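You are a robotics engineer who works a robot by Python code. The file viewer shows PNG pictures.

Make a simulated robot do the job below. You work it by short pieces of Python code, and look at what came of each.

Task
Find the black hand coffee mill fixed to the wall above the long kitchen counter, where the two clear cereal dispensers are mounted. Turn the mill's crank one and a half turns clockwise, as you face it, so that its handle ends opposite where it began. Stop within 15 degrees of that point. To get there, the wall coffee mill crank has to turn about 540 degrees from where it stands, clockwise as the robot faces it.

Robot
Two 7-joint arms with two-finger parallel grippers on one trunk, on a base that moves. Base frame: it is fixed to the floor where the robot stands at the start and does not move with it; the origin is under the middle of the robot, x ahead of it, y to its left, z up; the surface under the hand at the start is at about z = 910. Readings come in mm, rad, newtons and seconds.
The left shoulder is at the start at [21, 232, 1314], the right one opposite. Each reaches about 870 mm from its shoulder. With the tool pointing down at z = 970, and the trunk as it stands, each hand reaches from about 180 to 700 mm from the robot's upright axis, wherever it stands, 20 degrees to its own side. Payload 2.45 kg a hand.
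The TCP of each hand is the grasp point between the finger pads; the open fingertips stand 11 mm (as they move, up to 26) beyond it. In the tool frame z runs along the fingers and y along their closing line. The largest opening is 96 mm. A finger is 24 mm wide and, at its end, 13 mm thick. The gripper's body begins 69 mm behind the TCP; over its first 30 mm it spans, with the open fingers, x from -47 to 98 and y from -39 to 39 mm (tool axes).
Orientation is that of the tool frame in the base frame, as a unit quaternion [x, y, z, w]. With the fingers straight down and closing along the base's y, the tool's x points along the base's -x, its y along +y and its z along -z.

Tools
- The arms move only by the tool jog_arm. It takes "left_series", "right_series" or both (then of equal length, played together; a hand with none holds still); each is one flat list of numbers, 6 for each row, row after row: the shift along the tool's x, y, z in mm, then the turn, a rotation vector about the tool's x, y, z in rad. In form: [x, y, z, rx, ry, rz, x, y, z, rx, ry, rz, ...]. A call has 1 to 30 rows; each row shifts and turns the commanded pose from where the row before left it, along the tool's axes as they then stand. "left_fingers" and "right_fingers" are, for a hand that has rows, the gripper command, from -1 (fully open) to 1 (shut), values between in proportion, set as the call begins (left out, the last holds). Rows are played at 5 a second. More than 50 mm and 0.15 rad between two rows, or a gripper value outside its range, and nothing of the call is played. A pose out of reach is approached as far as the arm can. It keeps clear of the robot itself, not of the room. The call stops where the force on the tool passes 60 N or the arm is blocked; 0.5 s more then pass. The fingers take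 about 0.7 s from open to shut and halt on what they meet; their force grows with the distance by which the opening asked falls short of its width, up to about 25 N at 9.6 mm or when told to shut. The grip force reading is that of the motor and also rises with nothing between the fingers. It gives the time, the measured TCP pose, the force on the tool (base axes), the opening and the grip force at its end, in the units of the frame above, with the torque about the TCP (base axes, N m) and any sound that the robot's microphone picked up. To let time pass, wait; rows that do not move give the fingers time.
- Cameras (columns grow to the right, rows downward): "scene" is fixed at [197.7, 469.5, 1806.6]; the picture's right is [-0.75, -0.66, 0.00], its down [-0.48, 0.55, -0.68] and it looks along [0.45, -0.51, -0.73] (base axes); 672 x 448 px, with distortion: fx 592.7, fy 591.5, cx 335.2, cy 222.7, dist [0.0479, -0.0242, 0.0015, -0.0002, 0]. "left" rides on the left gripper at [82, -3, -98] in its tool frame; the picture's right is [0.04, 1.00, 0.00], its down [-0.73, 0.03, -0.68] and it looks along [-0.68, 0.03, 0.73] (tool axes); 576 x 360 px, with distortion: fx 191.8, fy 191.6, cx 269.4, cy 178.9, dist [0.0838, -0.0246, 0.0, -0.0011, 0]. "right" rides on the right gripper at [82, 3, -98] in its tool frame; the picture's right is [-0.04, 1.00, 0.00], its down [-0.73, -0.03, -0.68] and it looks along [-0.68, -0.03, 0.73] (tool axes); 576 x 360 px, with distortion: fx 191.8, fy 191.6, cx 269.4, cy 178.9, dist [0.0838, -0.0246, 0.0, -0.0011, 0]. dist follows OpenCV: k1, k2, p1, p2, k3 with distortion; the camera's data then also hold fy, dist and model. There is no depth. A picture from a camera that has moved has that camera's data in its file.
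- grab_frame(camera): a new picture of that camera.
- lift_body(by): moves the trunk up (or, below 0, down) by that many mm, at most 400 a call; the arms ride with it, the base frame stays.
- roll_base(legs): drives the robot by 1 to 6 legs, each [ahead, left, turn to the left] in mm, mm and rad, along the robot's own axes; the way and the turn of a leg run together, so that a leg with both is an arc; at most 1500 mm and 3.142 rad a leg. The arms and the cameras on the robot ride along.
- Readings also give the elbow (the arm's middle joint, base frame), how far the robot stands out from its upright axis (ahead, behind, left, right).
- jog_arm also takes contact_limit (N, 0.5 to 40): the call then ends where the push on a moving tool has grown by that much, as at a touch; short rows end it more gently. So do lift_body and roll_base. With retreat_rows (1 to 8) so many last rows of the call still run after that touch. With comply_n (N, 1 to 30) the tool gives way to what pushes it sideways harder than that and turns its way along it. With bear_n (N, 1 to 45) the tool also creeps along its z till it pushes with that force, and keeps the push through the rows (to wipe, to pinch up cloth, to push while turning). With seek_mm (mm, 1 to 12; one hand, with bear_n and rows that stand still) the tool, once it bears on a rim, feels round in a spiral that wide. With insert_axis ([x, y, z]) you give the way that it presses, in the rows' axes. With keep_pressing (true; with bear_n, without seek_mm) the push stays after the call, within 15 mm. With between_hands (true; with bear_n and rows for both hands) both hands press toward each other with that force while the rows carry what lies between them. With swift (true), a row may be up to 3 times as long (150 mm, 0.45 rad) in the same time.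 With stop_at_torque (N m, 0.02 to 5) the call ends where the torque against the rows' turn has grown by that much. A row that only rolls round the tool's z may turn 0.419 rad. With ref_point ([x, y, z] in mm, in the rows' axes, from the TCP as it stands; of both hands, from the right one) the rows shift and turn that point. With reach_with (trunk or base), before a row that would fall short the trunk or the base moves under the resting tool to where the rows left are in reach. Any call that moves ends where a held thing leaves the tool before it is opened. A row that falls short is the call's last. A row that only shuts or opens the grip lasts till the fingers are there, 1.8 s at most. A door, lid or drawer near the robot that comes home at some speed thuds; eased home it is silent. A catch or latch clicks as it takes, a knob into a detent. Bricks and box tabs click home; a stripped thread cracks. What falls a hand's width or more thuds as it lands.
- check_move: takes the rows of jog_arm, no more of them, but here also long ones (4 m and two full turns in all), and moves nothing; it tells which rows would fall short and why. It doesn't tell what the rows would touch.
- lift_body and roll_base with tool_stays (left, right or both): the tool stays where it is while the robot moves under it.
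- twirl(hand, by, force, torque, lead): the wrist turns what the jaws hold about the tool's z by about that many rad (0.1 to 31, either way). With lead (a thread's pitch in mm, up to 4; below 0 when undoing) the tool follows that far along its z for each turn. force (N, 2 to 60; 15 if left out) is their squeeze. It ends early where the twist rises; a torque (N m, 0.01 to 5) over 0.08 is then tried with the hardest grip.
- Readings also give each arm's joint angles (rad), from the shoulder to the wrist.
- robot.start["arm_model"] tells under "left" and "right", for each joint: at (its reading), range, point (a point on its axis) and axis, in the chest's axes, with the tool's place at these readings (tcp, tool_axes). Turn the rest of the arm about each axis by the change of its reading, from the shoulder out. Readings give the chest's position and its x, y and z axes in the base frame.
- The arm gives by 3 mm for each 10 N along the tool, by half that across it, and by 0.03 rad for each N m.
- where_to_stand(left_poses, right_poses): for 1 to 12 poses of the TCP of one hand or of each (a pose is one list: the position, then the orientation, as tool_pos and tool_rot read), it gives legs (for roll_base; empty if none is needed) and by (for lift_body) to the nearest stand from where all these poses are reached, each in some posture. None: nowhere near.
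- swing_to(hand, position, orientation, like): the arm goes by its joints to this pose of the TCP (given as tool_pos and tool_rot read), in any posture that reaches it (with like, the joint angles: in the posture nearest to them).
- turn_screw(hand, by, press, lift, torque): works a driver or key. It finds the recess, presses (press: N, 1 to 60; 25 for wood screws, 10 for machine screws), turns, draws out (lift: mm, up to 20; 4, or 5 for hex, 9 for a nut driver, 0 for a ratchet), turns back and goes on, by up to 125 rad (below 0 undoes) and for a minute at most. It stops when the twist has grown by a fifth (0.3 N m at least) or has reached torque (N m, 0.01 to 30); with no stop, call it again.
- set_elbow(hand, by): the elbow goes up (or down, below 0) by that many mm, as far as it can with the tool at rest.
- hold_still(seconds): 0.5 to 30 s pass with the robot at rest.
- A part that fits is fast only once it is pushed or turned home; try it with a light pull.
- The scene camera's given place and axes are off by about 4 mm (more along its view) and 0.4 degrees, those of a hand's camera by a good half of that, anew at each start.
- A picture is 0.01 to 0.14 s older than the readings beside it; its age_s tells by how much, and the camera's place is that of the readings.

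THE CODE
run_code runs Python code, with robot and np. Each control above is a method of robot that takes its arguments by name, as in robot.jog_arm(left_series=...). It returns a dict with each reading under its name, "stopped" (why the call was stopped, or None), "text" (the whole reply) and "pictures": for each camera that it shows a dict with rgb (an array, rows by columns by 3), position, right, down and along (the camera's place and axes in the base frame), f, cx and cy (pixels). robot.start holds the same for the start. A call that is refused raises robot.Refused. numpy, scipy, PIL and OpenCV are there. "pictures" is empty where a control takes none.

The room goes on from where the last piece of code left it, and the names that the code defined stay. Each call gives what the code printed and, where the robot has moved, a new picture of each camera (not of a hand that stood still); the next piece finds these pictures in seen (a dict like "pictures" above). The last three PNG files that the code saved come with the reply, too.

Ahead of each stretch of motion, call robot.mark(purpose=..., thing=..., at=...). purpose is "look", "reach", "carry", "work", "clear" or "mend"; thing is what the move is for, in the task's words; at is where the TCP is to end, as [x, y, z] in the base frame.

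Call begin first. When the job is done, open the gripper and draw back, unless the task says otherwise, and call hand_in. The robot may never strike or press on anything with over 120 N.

Request:
begin()

```text
The code runs in /workdir/runs/start0.
t: 0.0
left_tool_pos: [480.2, 405.1, 1322.4]
left_tool_rot: [0.0, 1.0, -0.001, -0.001]
left_contact_force: [0.2, 0.2, 0.8]
left_ft_torque: [-0.02, 0.0, -0.01]
left_finger_gap: 96.0
left_grip_force: 0.0
left_joint angles: [-0.525, 2.306, 0.609, 1.47, 2.189, -1.581, 0.312]
left_elbow: [165.5, 476.1, 1510.7]
right_tool_pos: [382.6, -25.5, 1310.0]
right_tool_rot: [0.001, 1.0, 0.001, 0.0]
right_contact_force: [0.1, 0.5, 0.4]
right_ft_torque: [-0.01, 0.01, 0.02]
right_finger_gap: 95.9
right_grip_force: 0.1
right_joint angles: [1.843, 0.358, -1.267, 1.798, -1.222, 1.885, -1.606]
right_elbow: [338.5, -327.1, 1410.0]
trunk travel left (down, up): [-481.0, 86.0]
robot x, y, heading: [0.8, -0.9, 0.001]
stands out: [526.0, 276.0, 556.0, 389.0]
chest position: [6.3, 3.0, 1313.1]
chest axes: [[1.0, 0.0, -0.0071], [0.0, 1.0, -0.002], [0.0071, 0.002, 1.0]]
at 0 s; pictures: scene, right, left
```

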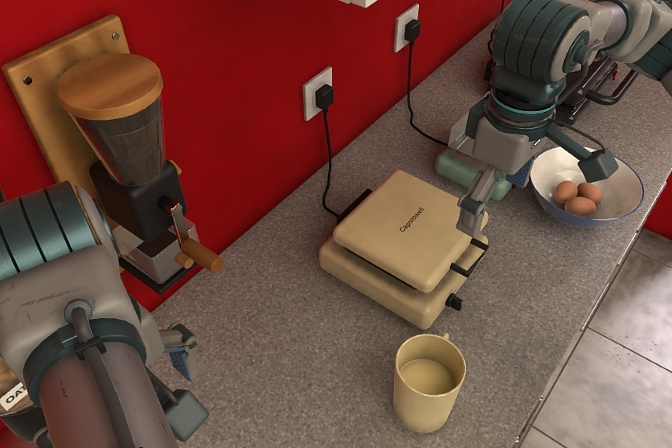

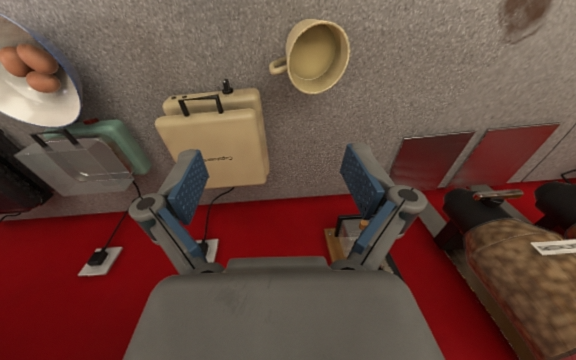

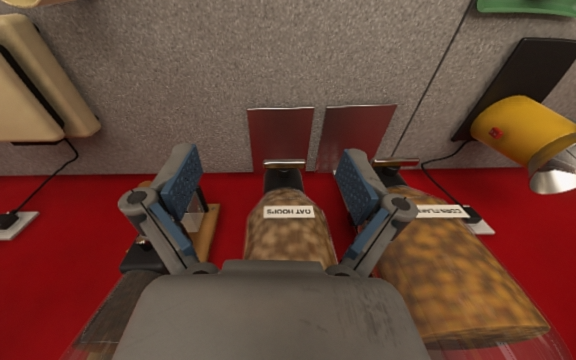

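```python
import numpy as np, cv2
from PIL import Image
S=robot.start
print(S.keys())
for k,p in S['pictures'].items():
    print(k,{a:b for a,b in p.items() if a!='rgb'})
print(S['arm_model'])
def crop(p,box,name,s=6):
    im=Image.fromarray(p['rgb']).crop(box); im=im.resize((im.width*s,im.height*s),Image.BICUBIC); im.save(name)
P0=S['pictures']
crop(P0['scene'],(80,140,250,310),'a.png',6)
crop(P0['right'],(300,170,450,300),'b.png',7)
crop(P0['left'],(90,160,250,320),'c.png',6)
```

```text
dict_keys(['stopped', 'text', 't', 'left_tool_pos', 'left_tool_rot', 'left_contact_force', 'left_ft_torque', 'left_finger_gap', 'left_grip_force', 'left_joint angles', 'left_elbow', 'right_tool_pos', 'right_tool_rot', 'right_contact_force', 'right_ft_torque', 'right_finger_gap', 'right_grip_force', 'right_joint angles', 'right_elbow', 'trunk travel left (down, up)', 'robot x, y, heading', 'stands out', 'chest position', 'chest axes', 'pictures', 'arm_model'])
scene {'position': array([ 197.7,  469.5, 1806.6]), 'right': array([-0.7541, -0.6567,  0.    ]), 'down': array([-0.4821,  0.5536, -0.6791]), 'along': array([ 0.446 , -0.5121, -0.7341]), 'f': 592.7, 'cx': 335.2, 'cy': 222.7, 'fy': 591.5, 'dist': array([ 0.0479, -0.0242,  0.0015, -0.0002,  0.    ]), 'model': 'radial', 'age_s': 0.023}
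right {'position': array([ 300.5,  -22.5, 1409. ]), 'right': array([ 0.0405,  0.9992, -0.002 ]), 'down': array([ 0.7334, -0.0284,  0.6791]), 'along': array([ 0.6785, -0.029 , -0.734 ]), 'f': 191.8, 'cx': 269.4, 'cy': 178.9, 'fy': 191.6, 'dist': array([ 0.0838, -0.0246,  0.    , -0.0011,  0.    ]), 'model': 'radial', 'age_s': 0.026}
left {'position': array([ 396.1,  401.6, 1420.6]), 'right': array([-3.970e-02,  9.992e-01,  3.000e-04]), 'down': array([0.7342, 0.0289, 0.6784]), 'along': array([ 0.6778,  0.0271, -0.7347]), 'f': 191.8, 'cx': 269.4, 'cy': 178.9, 'fy': 191.6, 'dist': array([ 0.0838, -0.0246,  0.    , -0.0011,  0.    ]), 'model': 'radial', 'age_s': 0.024}
{'left': {'at': [-0.52465, 2.30593, 0.60929, 1.46922, 2.18917, -1.58092, 0.31154], 'range': [[-1.15192, 2.96706], [-0.40143, 2.56563], [-2.56563, 2.56563], [0.03491, 2.51327], [-2.86234, 2.86234], [-2.00713, 2.00713], [-3.00197, 3.00197]], 'point': [[15.2, 158.8, 1.6], [15.2, 229.8, 1.7], [49.6, 306.0, 61.8], [157.8, 472.3, 200.6], [261.6, 464.8, 220.3], [466.6, 398.7, 224.3], [467.1, 398.9, 169.3]], 'axis': [[0.0, -1.0, -0.002], [0.8673, 0.001, -0.4977], [-0.3338, -0.7405, -0.5832], [0.1936, 0.5517, -0.8113], [-0.9516, 0.3066, -0.0186], [-0.3066, -0.9518, -0.0058], [-0.0098, -0.0029, 0.9999]], 'slides': [False, False, False, False, False, False, False], 'tcp': [468.6, 399.3, 17.7], 'tool_axes': [[-1.0, 0.0001, -0.0098], [0.0, 1.0, 0.0029], [0.0098, 0.0029, -0.9999]]}, 'right': {'at': [1.84359, 0.35849, -1.26728, 1.79821, -1.22173, 1.88426, -1.60518], 'range': [[-1.15192, 2.96706], [-0.40143, 2.56563], [-2.56563, 2.56563], [0.03491, 2.51327], [-2.86234, 2.86234], [-2.00713, 2.00713], [-3.00197, 3.00197]], 'point': [[15.2, -164.0, 0.9], [15.2, -235.0, 0.8], [108.0, -271.2, 27.0], [331.7, -328.4, 99.9], [363.2, -236.5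, 141.8], [369.9, -32.0, 209.3], [370.5, -31.7, 154.3]], 'axis': [[0.0, -1.0, -0.002], [0.273, 0.0019, -0.962], [0.9009, -0.3513, 0.2549], [-0.3614, -0.2817, 0.8889], [0.0312, 0.9491, 0.3134], [-0.9993, 0.0362, -0.0101], [0.0103, 0.005, -0.9999]], 'slides': [False, False, False, False, False, False, False], 'tcp': [372.1, -31.0, 2.7], 'tool_axes': [[-0.9999, 0.0019, -0.0103], [0.0018, 1.0, 0.0051], [0.0103, 0.005, -0.9999]]}}
at 0 s; pictures: a.png, b.png, c.png
```

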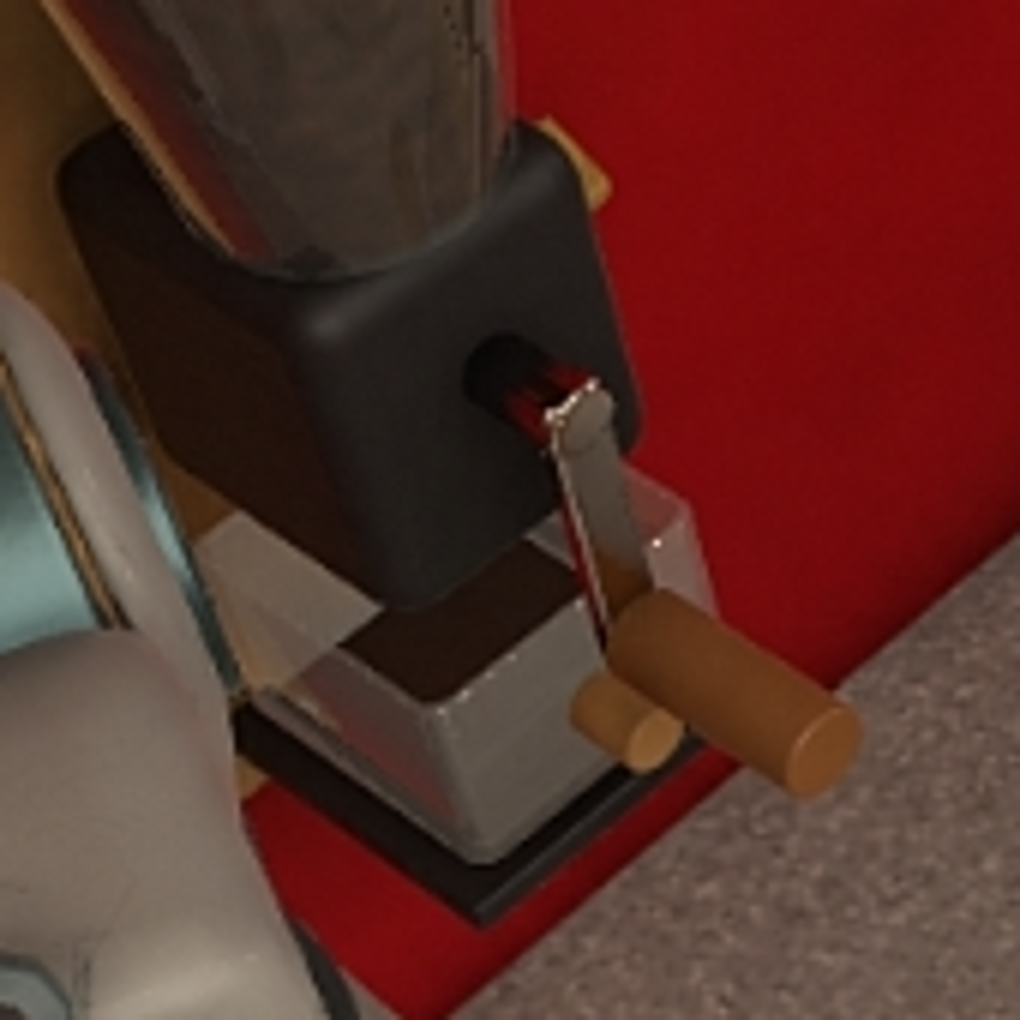

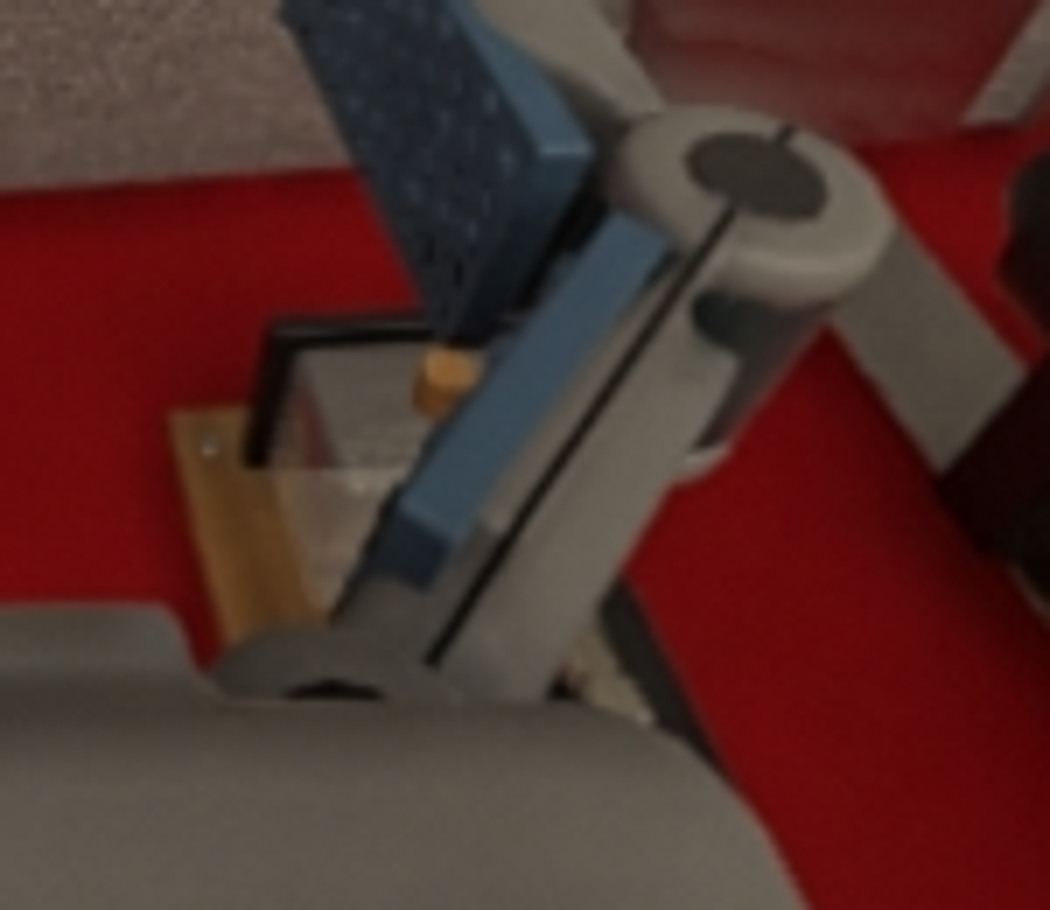

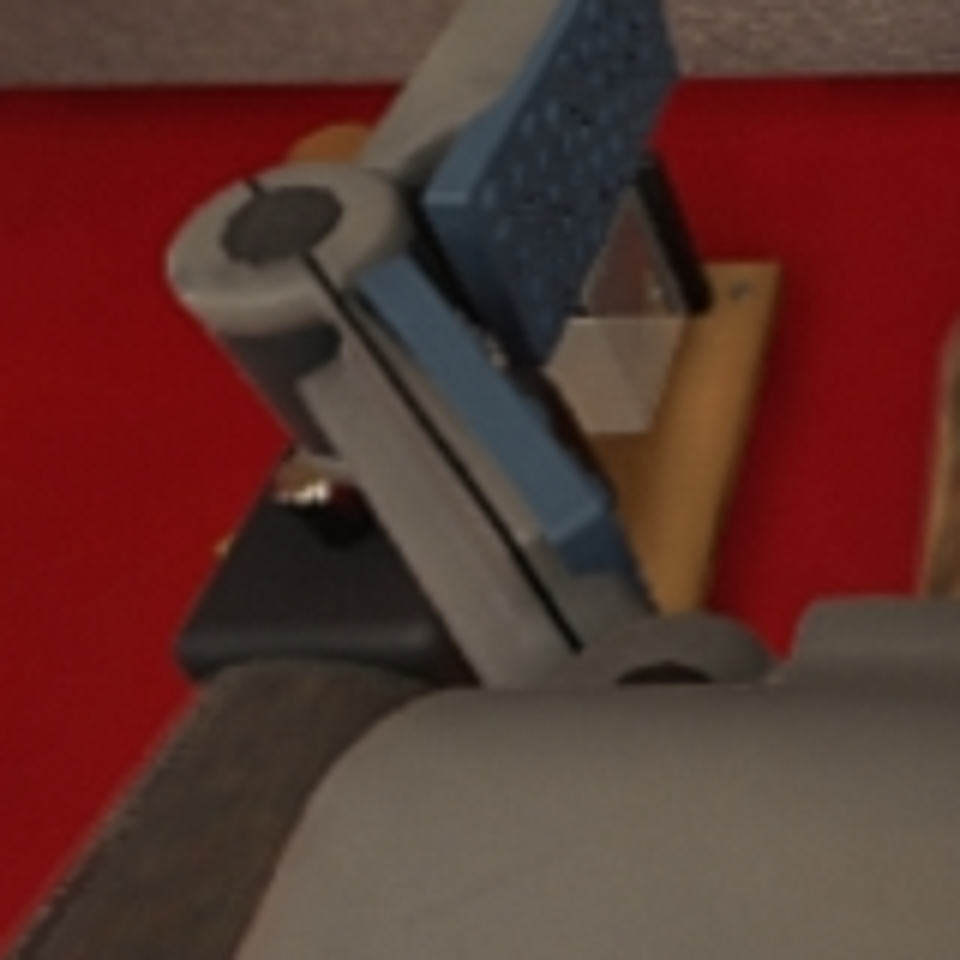

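```python
from scipy.spatial.transform import Rotation as Rot
def K(p): return np.array([[p['f'],0,p['cx']],[0,p['fy'],p['cy']],[0,0,1.]])
def RM(p):
    M=np.array([p['right'],p['down'],p['along']],float)
    u,_,vt=np.linalg.svd(M); return u@vt
def ray(p,uv):
    n=cv2.undistortPointsIter(np.array([[uv]],float),K(p),np.array(p['dist'],float),None,None,(3,100,1e-9))[0,0]
    d=RM(p).T@np.array([n[0],n[1],1.]); return np.array(p['position'],float),d/np.linalg.norm(d)
def proj(p,X):
    X=np.atleast_2d(np.array(X,float)); c=(X-p['position'])@RM(p).T
    return cv2.projectPoints(c,np.zeros(3),np.zeros(3),K(p),np.array(p['dist'],float))[0][:,0]
def tri(*obs):
    A=np.zeros((3,3));b=np.zeros(3);rs=[ray(p,uv) for p,uv in obs]
    for o,d in rs:
        M=np.eye(3)-np.outer(d,d);A+=M;b+=M@o
    X=np.linalg.solve(A,b)
    return X.round(1),[round(float(np.linalg.norm(np.cross(X-o,d))),1) for o,d in rs]
def onplane(p,uv,ax,v):
    o,d=ray(p,uv); return (o+d*(v-o[ax])/d[ax]).round(1)
def cp(box,s,u,v): return (box[0]+(u+.5)/s-.5,box[1]+(v+.5)/s-.5)
sc,r0,l0=P0['scene'],P0['right'],P0['left']
A=lambda u,v:cp((80,140),6,u,v);B=lambda u,v:cp((300,170),7,u,v);C=lambda u,v:cp((90,160),6,u,v)
print('hub top',tri((sc,A(570,400)),(l0,C(305,490))))
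print('drawer knob',tri((sc,A(655,740)),(r0,B(452,370))))
print('body corner',tri((sc,A(560,150)),(l0,C(185,650))))
for uv in [(160,305),(220,252),(320,170),(400,98),(490,22)]: print('wall/counter',onplane(sc,uv,2,910))
for uv in [(10,176),(120,174),(240,172),(520,167)]: print('wall/counter L',onplane(l0,uv,2,910))
for uv in [(10,221),(120,212),(300,197),(440,188)]: print('wall/counter R',onplane(r0,uv,2,910))
for uv in [(520,440),(580,330),(640,230)]: print('counter edge',onplane(sc,uv,2,910))
for k in P0: Image.fromarray(P0[k]['rgb']).resize((P0[k]['rgb'].shape[1]*2,P0[k]['rgb'].shape[0]*2),Image.BICUBIC).save(k+'.png')
```

```text
hub top (array([ 722.5,  190.3, 1239. ]), [1.9, 1.9])
drawer knob (array([ 721.1,  196.2, 1124.5]), [0.5, 0.5])
body corner (array([ 761.6,  155.7, 1267.1]), [1.2, 1.2])
wall/counter [848.6 206.9 910. ]
wall/counter [861.7  52.  910. ]
wall/counter [ 874.3 -255.4  910. ]
wall/counter [ 903.2 -592.7  910. ]
wall/counter [  930.8 -1073.7   910. ]
wall/counter L [ 888.  -441.9  910. ]
wall/counter L [864.5 -88.  910. ]
wall/counter L [838.3 316.4 910. ]
wall/counter L [ 783.1 1226.2  910. ]
wall/counter R [  955.4 -1110.    910. ]
wall/counter R [ 920.1 -650.2  910. ]
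wall/counter R [861.9  72.3 910. ]
wall/counter R [828.8 558.1 910. ]
counter edge [ 2.326e+02 -1.000e-01  9.100e+02]
counter edge [ 250.8 -244.5  910. ]
counter edge [ 266.  -545.1  910. ]
at 0 s; pictures: scene.png, right.png, left.png
```

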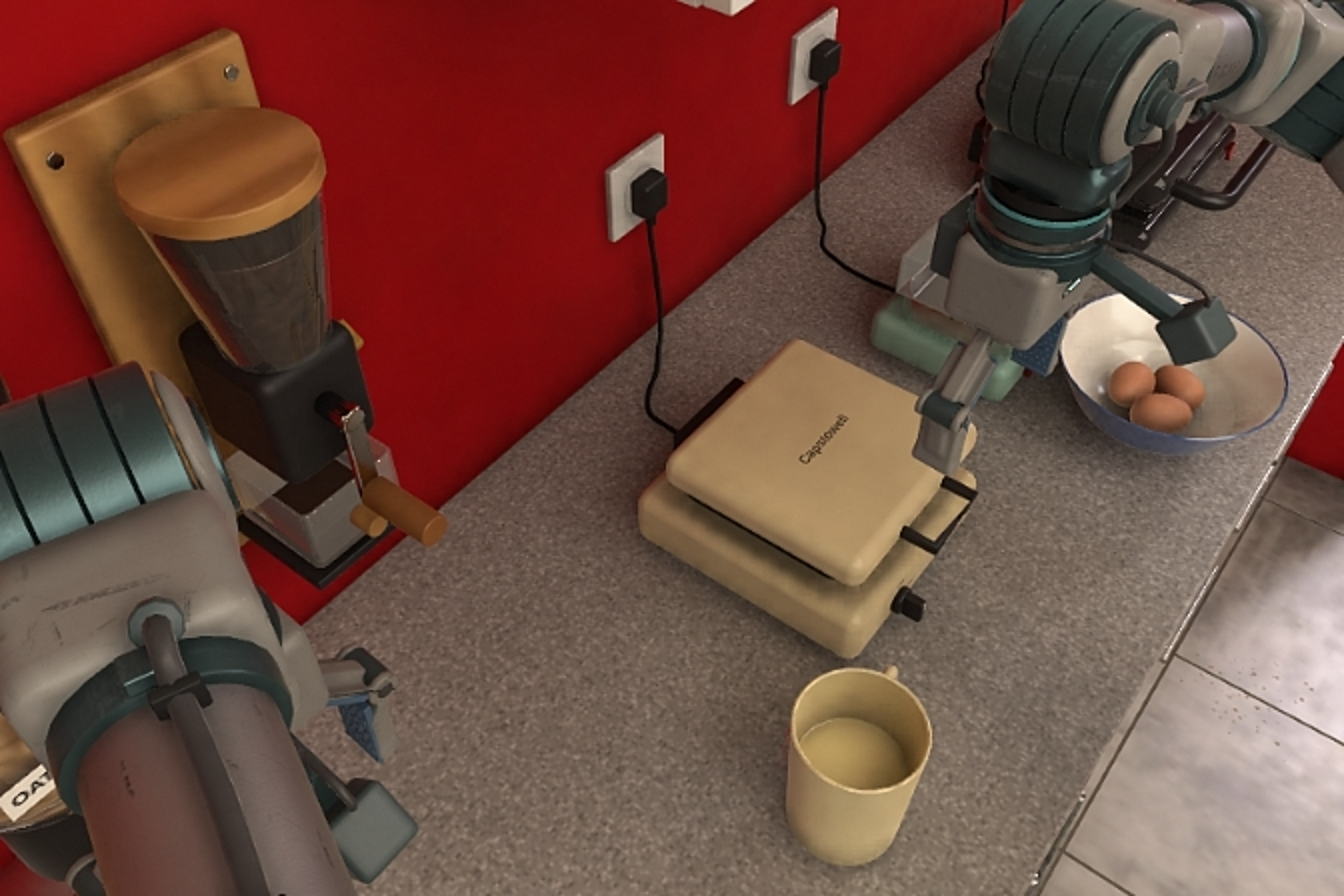

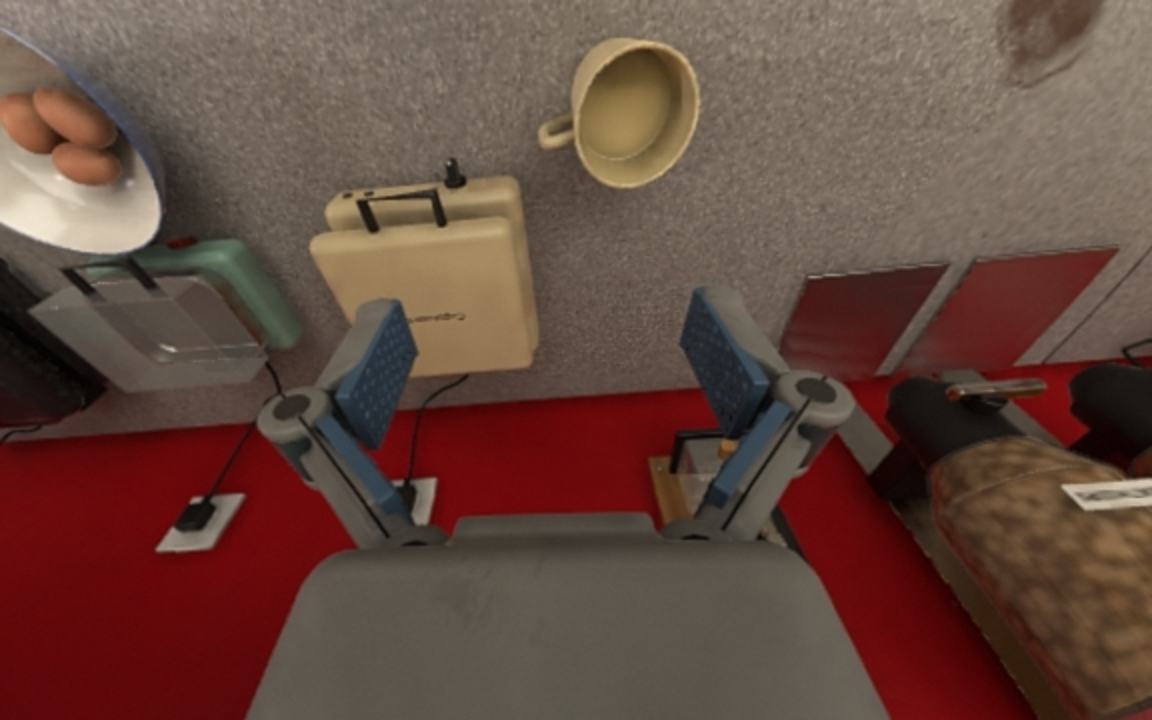

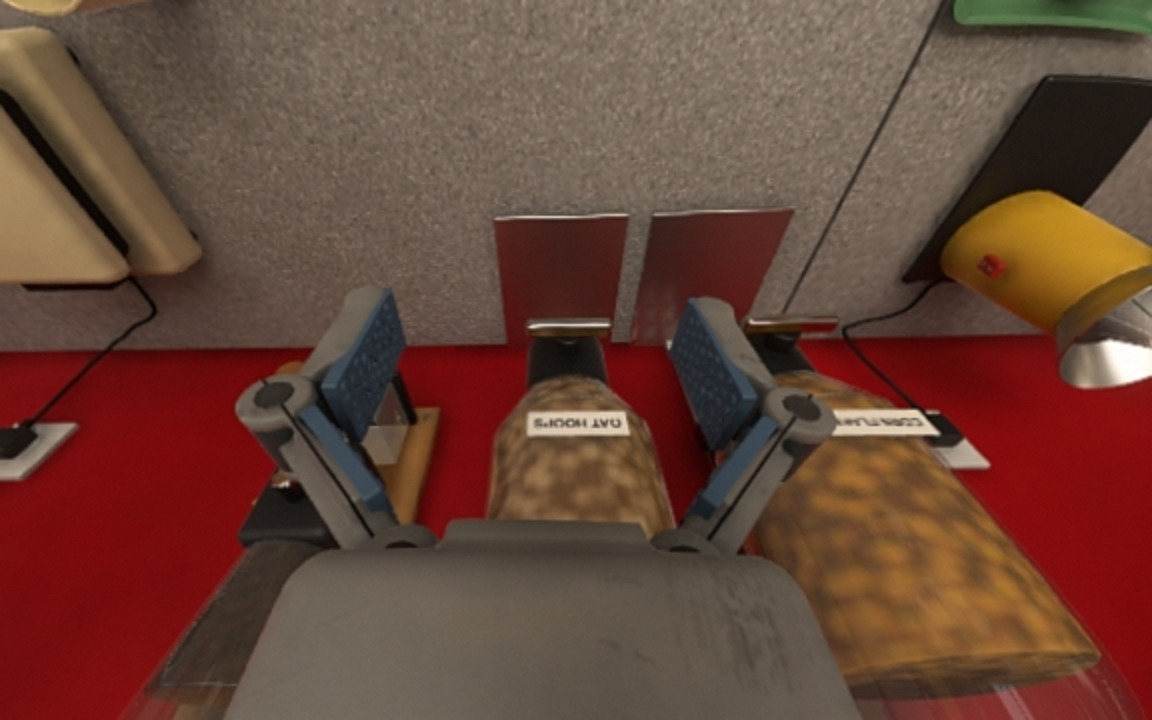

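```python
yaw=np.arctan(0.063); n=np.array([np.cos(yaw),np.sin(yaw),0]); lf=np.array([-np.sin(yaw),np.cos(yaw),0]); up=np.array([0,0,1.])
def onpl(p,uv,P,nn=None):
    nn=n if nn is None else nn
    o,d=ray(p,uv); return o+d*((np.array(P)-o)@nn)/(d@nn)
for x0 in (714,718,722):
    Pp=np.array([x0,192,1235.])
    hub=onpl(sc,A(584,420),Pp); hb=onpl(sc,A(645,635),Pp)
    # handle end on line through hb along n
    o,d=ray(sc,A(824,750)); M=np.array([d,n]).T; s=np.linalg.lstsq(M,hb-o,rcond=None)[0]
    print(x0,hub.round(1),hb.round(1),'len',s[1].round(1),(o+d*s[0]).round(1),(hb-n*s[1]).round(1), 'dia',100/6/592*s[0])
print('mug',tri((sc,(430,365)),(r0,(318,56))))
def Rq(q): return Rot.from_quat(q)
def rows_from(p0,R0,poses):
    out=[];p=np.array(p0,float);R=R0
    for q,Q in poses:
        out+=list(R.inv().apply(np.array(q)-p))+list((R.inv()*Q).as_rotvec()); p=np.array(q,float);R=Q
    return [float(v) for v in out]
def line(p0,R0,p1,R1,N,ease=True):
    rv=(R0.inv()*R1).as_rotvec();ps=[]
    for i in range(1,N+1):
        t=i/N
        if ease: t=0.5*t+0.5*(3*t*t-2*t**3)
        ps.append((np.array(p0)+(np.array(p1)-p0)*t,R0*Rot.from_rotvec(rv*t)))
    return ps
Rg=Rot.from_matrix(np.array([-up,lf,n]).T); print(np.linalg.det(np.array([-up,lf,n])),Rg.as_quat())
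p0=np.array(S['left_tool_pos']);R0=Rq(S['left_tool_rot'])
hubc=np.array([718,192,1233.]);r=70
g=hubc-up*r-n*35
pre=g-n*90
poses=line(p0,R0,pre,Rg,8)+[(g,Rg)]
for a in np.radians(np.arange(30,541,30)):
    poses.append((hubc-n*35+r*(-up*np.cos(a)+lf*np.sin(a)),Rg))
print(robot.check_move(left_series=rows_from(p0,R0,poses))['text'])
```

```text
714 [ 713.8  195.  1242.1] [ 713.8  195.  1169.2] len 58.4 [ 655.6  190.7 1169.5] [ 655.6  191.3 1169.2] dia 23.44128098547825
718 [ 717.9  192.8 1237.6] [ 718.   192.8 1164.1] len 58.8 [ 659.3  188.4 1164.4] [ 659.2  189.1 1164.1] dia 23.629255793783724
722 [ 722.1  190.6 1233.1] [ 722.1  190.6 1159. ] len 59.3 [ 663.   186.2 1159.3] [ 662.9  186.8 1159. ] dia 23.817230602089182
mug (array([ 377.1,   53.3, 1035.7]), [1.5, 1.5])
1.0 [-0.0222408   0.70675692  0.0222408   0.70675692]
left hand would fall short: row 8, 9, 10, 16, 17, 18, 19, 20, 21, 22 (row 8: joint 1, 2 at its end (1 is at the shoulder); short by 18.0 mm and 0.087 rad; another posture of the arm reaches the last pose; with reach_with the robot looks for a place from which the rows are in reach)
at 0 s; pictures: scene
```

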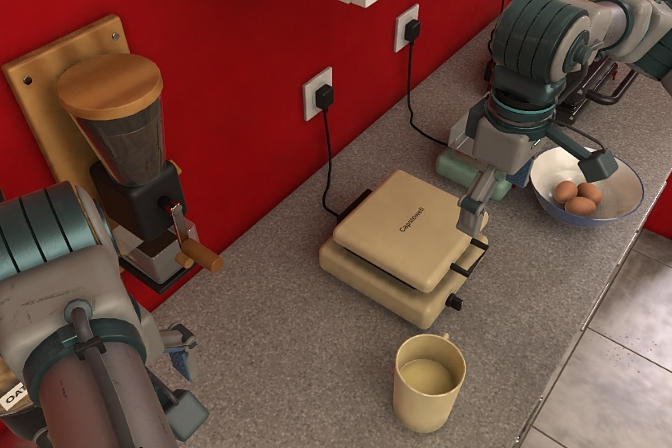

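```python
from scipy.optimize import least_squares
AM=S['arm_model']
def fk(hand,q,st=None):
    st=st or S
    m=AM[hand];R=np.eye(3);t=np.zeros(3);pts=[]
    for i in range(7):
        a=np.array(m['axis'][i]);a=a/np.linalg.norm(a);P=np.array(m['point'][i])
        pts.append(R@P+t)
        Ri=Rot.from_rotvec(a*(q[i]-m['at'][i])).as_matrix()
        t=R@(P-Ri@P)+t;R=R@Ri
    Cx=np.array(st['chest axes']).T;c=np.array(st['chest position'])
    return Cx@(R@np.array(m['tcp'])+t)+c,Rot.from_matrix(Cx@R@np.array(m['tool_axes']).T),[Cx@p+c for p in pts]
q0=np.array(S['left_joint angles']);a=fk('left',q0);print(a[0],a[1].as_quat(),a[2][3])
def ik(hand,p,R,qi,w=0.0,st=None):
    rg=np.array(AM[hand]['range'])
    def f(q):
        a=fk(hand,q,st);return np.r_[a[0]-p,200*(a[1]*R.inv()).as_rotvec(),w*(q-qi)]
    s=least_squares(f,np.clip(qi,rg[:,0]+1e-3,rg[:,1]-1e-3),bounds=(rg[:,0],rg[:,1]))
    return s.x,np.linalg.norm(s.fun[:6]),np.minimum(s.x-rg[:,0],rg[:,1]-s.x).min()
rng=np.random.default_rng(0);rg=np.array(AM['left']['range']);sol=[]
for i in range(60):
    q,e,m=ik('left',pre,Rg,rng.uniform(rg[:,0],rg[:,1]),0.01)
    if e<1: sol.append((q,m))
for q,m in sorted(sol,key=lambda s:s[0][0]): print(q.round(2),round(m,2),fk('left',q)[2][3].round(0))
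P=[list(map(float,p))+list(map(float,R.as_quat())) for p,R in poses[7:21:2]]
print(robot.where_to_stand(left_poses=P)['text'])
pr0=np.array(S['right_tool_pos']);Rr0=Rq(S['right_tool_rot'])
print(robot.check_move(right_series=rows_from(pr0,Rr0,line(pr0,Rr0,pre,Rg,8)+poses[8:]))['text'])
```

```text
[ 474.87910255  402.26285753 1326.30150985] [4.57169758e-05 9.99999403e-01 6.95094719e-04 8.41380100e-04] [ 165.6035258   475.68903505 1511.59212888]
[ 0.21 -0.4   0.09  2.03 -0.08 -0.63 -0.35] 0.0 [ 117.  101. 1010.]
[ 0.21 -0.4   0.09  2.03 -0.08 -0.63 -0.35] 0.0 [ 117.  101. 1010.]
[ 0.21 -0.4   0.09  2.03 -0.08 -0.63 -0.35] 0.0 [ 117.  101. 1010.]
[ 0.21 -0.4   0.09  2.03 -0.08 -0.63 -0.35] 0.0 [ 117.  101. 1010.]
[ 0.21 -0.4   0.09  2.03 -0.08 -0.63 -0.35] 0.0 [ 117.  101. 1010.]
[ 0.24  0.04 -0.22  2.03  2.75  0.75 -2.75] 0.12 [130. 240. 987.]
[ 0.25  0.09 -0.25  2.03 -0.42 -0.77  0.46] 0.48 [134. 256. 989.]
[ 0.34  0.33 -0.46  2.03 -0.5  -0.89  0.8 ] 0.48 [ 157.  332. 1013.]
[ 0.37  0.38 -0.5   2.03 -0.5  -0.92  0.87] 0.48 [ 163.  347. 1021.]
[ 0.4   0.43 -0.56  2.03  2.63  0.95 -2.21] 0.23 [ 169.  361. 1030.]
[ 0.61  0.64 -0.86  2.03  2.63  1.1  -1.91] 0.23 [ 203.  420. 1088.]
[ 0.66  0.68 -0.93  2.03 -0.5  -1.12  1.29] 0.48 [ 210.  428. 1102.]
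[ 0.68  0.68 -0.95  2.03 -0.5  -1.13  1.31] 0.48 [ 212.  431. 1106.]
[ 0.71  0.7  -0.99  2.03 -0.49 -1.15  1.34] 0.48 [ 215.  434. 1113.]
[ 0.75  0.72 -1.04  2.03  2.65  1.16 -1.77] 0.21 [ 220.  439. 1122.]
[ 0.79  0.73 -1.09  2.03  2.66  1.18 -1.73] 0.2 [ 224.  443. 1131.]
[ 0.87  0.76 -1.19  2.03 -0.47 -1.21  1.47] 0.48 [ 232.  449. 1148.]
[ 0.96  0.78 -1.3   2.03 -0.45 -1.24  1.54] 0.48 [ 241.  454. 1168.]
[ 1.13  0.8  -1.51  2.03 -0.42 -1.3   1.67] 0.48 [ 257.  459. 1205.]
[ 1.17  0.8  -1.55  2.03 -0.41 -1.31  1.69] 0.48 [ 260.  459. 1212.]
[ 1.29  0.8  -1.71  2.03 -0.38 -1.35  1.78] 0.48 [ 271.  458. 1238.]
[ 1.5   0.76 -1.95  2.03 -0.32 -1.4   1.94] 0.48 [ 288.  449. 1282.]
[ 1.55  0.74 -2.02  2.03  2.84  1.42 -1.16] 0.02 [ 292.  445. 1294.]
[ 1.58  0.73 -2.05  2.03 -0.29 -1.42  2.  ] 0.48 [ 294.  443. 1301.]
[ 1.58  0.73 -2.06  2.03 -0.29 -1.43  2.01] 0.48 [ 295.  442. 1303.]
[ 1.71  0.67 -2.23  2.03 -0.24 -1.46  2.13] 0.34 [ 306.  426. 1335.]
legs: []
by: 0.0
right hand would fall short: row 9, 10, 11, 12, 13, 21, 22, 23, 24, 25 (row 9: joint 2, 5 at its end (1 is at the shoulder); short by 9.0 mm and 0.0 rad; another posture of the arm reaches the last pose; with reach_with the robot looks for a place from which the rows are in reach)
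at 0 s; pictures: scene
```

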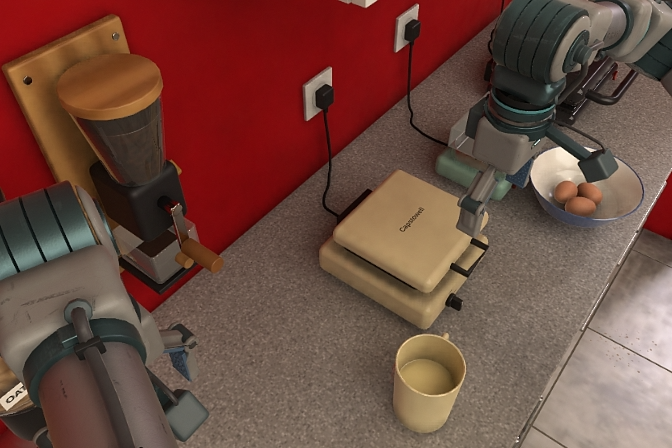

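```python
hubc=np.array([719,192.3,1236.5]);r=74
hend=hubc-up*r-n*59
pre=hend-n*75
print(hend,pre)
for qi in ([0.75,0.72,-1.04,2.03,-0.49,-1.16,1.37],[0.75,0.72,-1.04,2.03,2.65,1.16,-1.77],[1.13,0.8,-1.51,2.03,-0.42,-1.3,1.67]):
    q1,e,m=ik('left',pre,Rg,np.array(qi),0.5);print('goal',q1.round(2),e,m)
    for t in np.linspace(0,1,11):
        a=fk('left',q0+(q1-q0)*t);u=(pre-p0)/np.linalg.norm(pre-p0)
        print(round(t,1),'tcp',a[0].round(0),'z',a[1].apply([0,0,1]).round(2),'cam',(a[0]+a[1].apply([82,0,-98])).round(0),'elb',a[2][3].round(0),'wr',a[2][5].round(0),'off',np.linalg.norm(np.cross(a[0]-p0,u)).round(0))
    q=q1;ms=[]
    for a in np.radians(np.arange(0,361,30)):
        q,e,m=ik('left',hubc-n*40+r*(-up*np.cos(a)+lf*np.sin(a)),Rg,q,0.5);ms.append((round(e,1),round(m,2)))
    print(np.array(ms).T)
```

```text
[ 660.11673811  188.5903545  1162.5       ] [ 585.26513402  183.87470344 1162.5       ]
goal [ 0.74  0.73 -1.04  2.06 -0.5  -1.18  1.37] 4.6800767570994794e-05 0.4559772786438283
0.0 tcp [ 475.  402. 1326.] z [ 0.  0. -1.] cam [ 393.  402. 1424.] elb [ 166.  476. 1512.] wr [ 475.  402. 1533.] off 7.0
0.1 tcp [ 453.  510. 1298.] z [ 0.06  0.17 -0.98] cam [ 367.  477. 1386.] elb [ 124.  513. 1486.] wr [ 440.  476. 1501.] off 82.0
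0.2 tcp [ 425.  594. 1256.] z [ 0.08  0.31 -0.95] cam [ 342.  536. 1333.] elb [  90.  543. 1448.] wr [ 408.  530. 1452.] off 165.0
0.3 tcp [ 404.  647. 1203.] z [ 0.1   0.42 -0.9 ] cam [ 323.  572. 1268.] elb [  65.  563. 1401.] wr [ 383.  560. 1390.] off 240.0
0.4 tcp [ 399.  667. 1146.] z [ 0.14  0.5  -0.85] cam [ 317.  585. 1199.] elb [  53.  574. 1347.] wr [ 370.  564. 1322.] off 299.0
0.5 tcp [ 415.  656. 1093.] z [ 0.23  0.56 -0.8 ] cam [ 328.  571. 1132.] elb [  54.  575. 1292.] wr [ 368.  541. 1258.] off 335.0
0.6 tcp [ 452.  613. 1054.] z [ 0.37  0.58 -0.73] cam [ 354.  533. 1076.] elb [  68.  566. 1239.] wr [ 376.  493. 1204.] off 340.0
0.7 tcp [ 502.  538. 1038.] z [ 0.56  0.55 -0.63] cam [ 393.  471. 1039.] elb [  94.  547. 1193.] wr [ 387.  425. 1167.] off 309.0
0.8 tcp [ 552.  437. 1051.] z [ 0.76  0.45 -0.48] cam [ 436.  388. 1027.] elb [ 130.  519. 1156.] wr [ 396.  344. 1149.] off 240.0
0.9 tcp [ 585.  315. 1094.] z [ 0.92  0.28 -0.27] cam [ 472.  288. 1041.] elb [ 172.  484. 1132.] wr [ 395.  257. 1149.] off 135.0
1.0 tcp [ 585.  184. 1162.] z [1.   0.06 0.  ] cam [ 487.  178. 1080.] elb [ 216.  441. 1121.] wr [ 379.  171. 1162.] off 0.0
[[0.   0.   0.   0.   0.   0.   0.   0.   0.   0.   0.   0.   0.  ]
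 [0.8  0.77 0.73 0.69 0.68 0.68 0.7  0.73 0.77 0.81 0.83 0.82 0.8 ]]
goal [ 0.74  0.73 -1.04  2.06  2.65  1.18 -1.77] 4.694684022926335e-05 0.2159698750111918
0.0 tcp [ 475.  402. 1326.] z [ 0.  0. -1.] cam [ 393.  402. 1424.] elb [ 166.  476. 1512.] wr [ 475.  402. 1533.] off 7.0
0.1 tcp [ 488.  438. 1303.] z [ 0.23 -0.18 -0.96] cam [ 386.  461. 1377.] elb [ 124.  513. 1486.] wr [ 440.  476. 1501.] off 37.0
0.2 tcp [ 502.  464. 1280.] z [ 0.46 -0.32 -0.83] cam [ 386.  500. 1321.] elb [  90.  543. 1448.] wr [ 408.  530. 1452.] off 75.0
0.3 tcp [ 519.  478. 1257.] z [ 0.66 -0.4  -0.64] cam [ 397.  518. 1261.] elb [  65.  563. 1401.] wr [ 383.  560. 1390.] off 105.0
0.4 tcp [ 537.  480. 1235.] z [ 0.81 -0.41 -0.42] cam [ 418.  515. 1205.] elb [  53.  574. 1347.] wr [ 370.  564. 1323.] off 128.0
0.5 tcp [ 556.  468. 1213.] z [ 0.91 -0.35 -0.22] cam [ 444.  492. 1156.] elb [  54.  575. 1292.] wr [ 368.  541. 1258.] off 142.0
0.6 tcp [ 575.  440. 1193.] z [ 0.97 -0.25 -0.06] cam [ 472.  452. 1118.] elb [  68.  566. 1239.] wr [ 376.  493. 1204.] off 145.0
0.7 tcp [ 591.  396. 1176.] z [ 0.99 -0.14  0.04] cam [ 496.  395. 1091.] elb [  94.  547. 1193.] wr [ 387.  425. 1167.] off 133.0
0.8 tcp [ 601.  336. 1164.] z [ 1.   -0.04  0.07] cam [ 509.  327. 1076.] elb [ 130.  519. 1156.] wr [ 396.  344. 1149.] off 106.0
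0.9 tcp [ 601.  263. 1160.] z [1.   0.03 0.05] cam [ 508.  252. 1073.] elb [ 172.  484. 1132.] wr [ 395.  257. 1149.] off 61.0
1.0 tcp [ 585.  184. 1162.] z [1.   0.06 0.  ] cam [ 487.  178. 1080.] elb [ 216.  441. 1121.] wr [ 379.  171. 1163.] off 0.0
[[ 0.    0.    0.    7.   16.6  15.5   5.4   0.    0.    0.    0.    0.
   0.  ]
 [ 0.17  0.13  0.04  0.    0.    0.    0.    0.02  0.07  0.11  0.14  0.15
   0.06]]
goal [ 1.12  0.81 -1.51  2.06 -0.42 -1.32  1.67] 4.5362727399583665e-05 0.45605179158912756
0.0 tcp [ 475.  402. 1326.] z [ 0.  0. -1.] cam [ 393.  402. 1424.] elb [ 166.  476. 1512.] wr [ 475.  402. 1533.] off 7.0
0.1 tcp [ 444.  519. 1302.] z [ 0.04  0.18 -0.98] cam [ 361.  480. 1391.] elb [ 119.  512. 1491.] wr [ 435.  481. 1505.] off 83.0
0.2 tcp [ 406.  606. 1261.] z [ 0.04  0.32 -0.95] cam [ 330.  540. 1339.] elb [  80.  541. 1456.] wr [ 399.  540. 1456.] off 169.0
0.3 tcp [ 378.  660. 1206.] z [ 0.02  0.43 -0.9 ] cam [ 309.  575. 1272.] elb [  55.  562. 1410.] wr [ 373.  571. 1392.] off 248.0
0.4 tcp [ 370.  679. 1146.] z [ 0.04  0.52 -0.85] cam [ 304.  584. 1200.] elb [  46.  574. 1358.] wr [ 362.  572. 1322.] off 309.0
0.5 tcp [ 390.  664. 1091.] z [ 0.12  0.59 -0.8 ] cam [ 318.  567. 1131.] elb [  53.  576. 1306.] wr [ 366.  543. 1257.] off 344.0
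0.6 tcp [ 434.  618. 1054.] z [ 0.27  0.63 -0.73] cam [ 351.  524. 1077.] elb [  76.  569. 1259.] wr [ 379.  489. 1205.] off 345.0
0.7 tcp [ 493.  542. 1042.] z [ 0.48  0.61 -0.63] cam [ 395.  460. 1043.] elb [ 112.  552. 1223.] wr [ 394.  415. 1172.] off 308.0
0.8 tcp [ 550.  438. 1059.] z [ 0.71  0.52 -0.47] cam [ 440.  377. 1035.] elb [ 157.  528. 1200.] wr [ 403.  331. 1157.] off 234.0
0.9 tcp [ 586.  315. 1103.] z [ 0.91  0.33 -0.26] cam [ 475.  280. 1049.] elb [ 206.  497. 1194.] wr [ 398.  246. 1156.] off 128.0
1.0 tcp [ 585.  184. 1162.] z [1.   0.06 0.  ] cam [ 487.  178. 1080.] elb [ 255.  461. 1204.] wr [ 379.  171. 1162.] off 0.0
[[0.   0.   0.   0.   0.   0.   0.   0.   0.   0.   0.   0.   0.  ]
 [0.8  0.77 0.73 0.69 0.68 0.68 0.7  0.73 0.77 0.78 0.81 0.82 0.8 ]]
at 0 s; pictures: none, as the robot has not moved
```

```python
print('label end',tri((l0,(264,212)),(r0,(535,248))), tri((l0,(313,212)),(sc,(3,403))))
print('disp handle',tri((l0,(265,163)),(r0,(474,195))))
def pathinfo(qa,qb,N=13):
    F=[fk('left',qa+(qb-qa)*t) for t in np.linspace(0,1,N)];X=np.array([f[0] for f in F])
    d=X[-1]-X[0];t=np.clip((X-X[0])@d/(d@d),0,1)
    off=np.linalg.norm(X-X[0]-t[:,None]*d,axis=1).max()
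    return np.linalg.norm(np.diff(X,axis=0),axis=1).sum(),off,min(X[0,2],X[-1,2])-X[:,2].min(),X[:,0].max(),sum((F[i][1].inv()*F[i+1][1]).magnitude() for i in range(N-1))
res=[]
for pitch in (0,20,40,60):
  for yw in (4,-15,-35):
    for pos in ([540,230,1170],[520,270,1200],[520,300,1250],[560,230,1220]):
      for qi in ([0.4,0.43,-0.56,2.0,0.3,-1.2,0.8],[0.75,0.72,-1.04,2.0,0.3,-1.2,1.0],[1.3,0.8,-1.6,2.0,0.4,-1.3,1.5]):
        Rm=Rot.from_euler('z',yw,degrees=True)*Rot.from_euler('y',90+pitch,degrees=True)
        qm,e,m=ik('left',np.array(pos,float),Rm,np.array(qi),0.5)
        if e>1 or m<0.15: continue
        L,off,sink,xm,rot=pathinfo(q0,qm)
        res.append((L+np.linalg.norm(pre-pos),off,sink,xm,rot+(Rm.inv()*Rg).magnitude(),pitch,yw,pos,qm.round(2)))
res.sort(key=lambda r:r[0]+100*r[4])
for r_ in res[:20]: print(np.round(r_[:5],1),r_[5:])
```

```text
label end (array([ 632.1,  403. , 1238.2]), [1.0, 1.0]) (array([ 635.6,  479.2, 1234.5]), [0.1, 0.1])
disp handle (array([ 637.8,  402.2, 1112.3]), [0.7, 0.7])
[546.9 131.7  23.6 520.    2.2] (20, -35, [520, 300, 1250], array([ 0.77,  1.42, -0.68,  2.09,  1.5 , -0.48,  0.02]))
[567.4 144.4  51.4 520.    2.1] (20, -35, [520, 300, 1250], array([ 0.39,  0.76,  0.14,  2.09,  1.25, -1.2 , -0.16]))
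[570.8 167.1  47.3 520.    2.1] (20, -35, [520, 270, 1200], array([ 0.28,  0.82,  0.01,  2.13,  1.18, -0.98, -0.12]))
[605.7 166.1  63.2 520.    1.8] (20, -15, [520, 300, 1250], array([ 0.39,  0.96, -0.08,  2.28,  0.77, -1.09,  0.47]))
[555.6 146.5  63.5 520.    2.4] (0, -35, [520, 300, 1250], array([ 0.23,  0.53,  0.29,  2.09,  1.34, -0.95, -0.46]))
[597.3 149.1  31.4 520.    2.1] (40, -35, [520, 300, 1250], array([ 0.85,  1.16, -0.47,  2.01,  1.44, -1.19,  0.06]))
[609.6 168.5  24.9 520.    2.2] (40, -35, [520, 270, 1200], array([ 0.84,  1.18, -0.64,  2.07,  1.33, -1.04,  0.15]))
[642.1 201.5  63.8 520.    1.9] (20, -15, [520, 270, 1200], array([ 0.33,  0.93, -0.22,  2.3 ,  0.58, -1.01,  0.57]))
[619.3 178.9  41.6 520.    2.1] (40, -35, [520, 270, 1200], array([ 0.58,  0.84, -0.17,  2.07,  1.17, -1.4 ,  0.02]))
[629.5 186.4  79.3 526.7   2. ] (0, -15, [520, 300, 1250], array([ 0.13,  0.92, -0.02,  2.29,  0.4 , -0.62,  0.62]))
[622.  161.7  47.4 520.    2.1] (40, -35, [520, 300, 1250], array([ 0.69,  0.84, -0.08,  2.01,  1.25, -1.54, -0.02]))
[652.4 178.1  59.6 520.    1.8] (40, -15, [520, 300, 1250], array([ 0.72,  0.87, -0.21,  2.15,  0.97, -1.56,  0.4 ]))
[618.4 196.7  48.6 540.    2.2] (20, -35, [540, 230, 1170], array([ 0.39,  0.92, -0.31,  2.1 ,  1.04, -0.76,  0.06]))
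[648.2 173.4  43.4 520.    1.9] (40, -15, [520, 300, 1250], array([ 1.  ,  1.18, -0.67,  2.15,  1.11, -1.25,  0.59]))
[663.4 201.5  56.8 520.    1.8] (40, -15, [520, 270, 1200], array([ 0.63,  0.85, -0.29,  2.2 ,  0.84, -1.48,  0.46]))
[619.5 176.2  22.8 522.2   2.3] (20, -35, [520, 270, 1200], array([ 0.88,  1.38, -0.94,  2.13,  1.18, -0.37,  0.28]))
[636.  184.3  67.8 560.    2.2] (20, -35, [560, 230, 1220], array([ 0.53,  0.8 , -0.23,  2.05,  1.08, -0.97,  0.01]))
[656.5 183.   37.8 520.    2.1] (20, -15, [520, 300, 1250], array([ 0.89,  1.38, -0.81,  2.28,  0.68, -0.76,  0.92]))
[667.6 197.1  39.9 520.    2. ] (40, -15, [520, 270, 1200], array([ 0.94,  1.15, -0.77,  2.2 ,  0.95, -1.19,  0.7 ]))
[662.2 207.2  50.1 540.    2.1] (40, -35, [540, 230, 1170], array([ 0.62,  0.78, -0.32,  2.04,  1.06, -1.33,  0.07]))
at 0 s; pictures: none, as the robot has not moved
```

```python
Rm=Rot.from_euler('z',-30,degrees=True)*Rot.from_euler('y',110,degrees=True);pm=np.array([520,280,1215.])
qm,e,m=ik('left',pm,Rm,np.array([0.55,1.08,-0.45,2.15,1.15,-0.8,0.15]),0.5)
info=pathinfo(q0,qm);print(qm.round(2),e,m,np.round(info,1))
if info[1]<190 and info[2]<46:
    robot.mark(purpose="reach",thing="wall coffee mill crank handle",at=[float(v) for v in pm])
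    st=robot.swing_to(hand='left',position=pm.tolist(),orientation=Rm.as_quat().tolist(),like=qm.tolist())
    print(st['text'])
```

```text
[ 0.38  1.2  -0.28  2.17  1.09 -0.66  0.27] 0.001033371334772938 0.339308863483303 [427.6 155.1  34.  520.    1.4]
t: 3.5
left_tool_pos: [519.8, 280.4, 1216.3]
left_tool_rot: [0.211, 0.792, -0.148, 0.554]
left_contact_force: [-1.0, -0.4, 0.8]
left_ft_torque: [-0.02, 0.0, 0.0]
left_finger_gap: 96.0
left_grip_force: 0.0
left_joint angles: [0.531, 1.316, -0.489, 2.192, 1.033, -0.559, 0.403]
left_elbow: [92.9, 559.0, 1236.0]
right_tool_pos: [382.4, -25.4, 1309.6]
right_tool_rot: [0.001, 1.0, 0.0, -0.001]
right_contact_force: [-0.5, -0.1, 0.1]
right_ft_torque: [0.03, 0.02, 0.01]
right_finger_gap: 95.9
right_grip_force: 0.1
right_joint angles: [1.843, 0.358, -1.267, 1.796, -1.222, 1.887, -1.607]
right_elbow: [338.1, -323.3, 1410.1]
trunk travel left (down, up): [-481.0, 86.0]
robot x, y, heading: [0.8, -0.9, 0.001]
stands out: [562.0, 276.0, 641.0, 388.0]
chest position: [5.0, 1.8, 1312.1]
chest axes: [[1.0, 0.0, -0.0067], [0.0, 1.0, -0.0021], [0.0067, 0.0021, 1.0]]
at 3 s; pictures: scene, left
```

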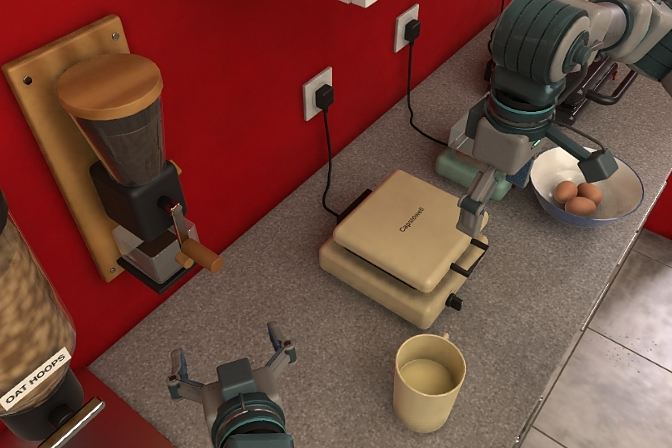

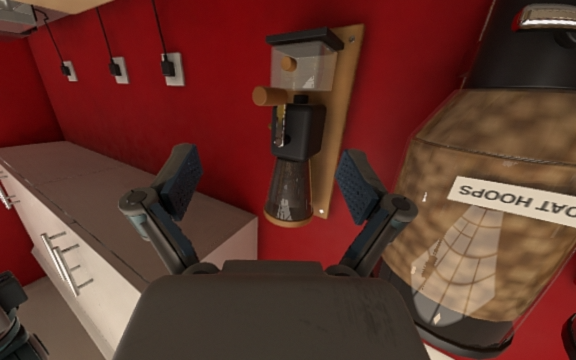

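```python
def avg(cam,N=5):
    ps=[robot.grab_frame(camera=cam)['pictures'][cam] for i in range(N)]
    p=dict(ps[-1]);p['rgb']=np.mean([q['rgb'] for q in ps],0).astype(np.uint8);return p
def cropg(p,box,name,s=6,g=0.7):
    a=((p['rgb']/255.)**g*255).astype(np.uint8)
    im=Image.fromarray(a).crop(box); im=im.resize((im.width*s,im.height*s),Image.BICUBIC); im.save(name);return im
l1=avg('left',3);s1=avg('scene',3)
cropg(l1,(240,50,330,160),'a.png',10)
cropg(s1,(150,185,240,285),'b.png',10)
```

```text
at 3 s; pictures: a.png, b.png
```

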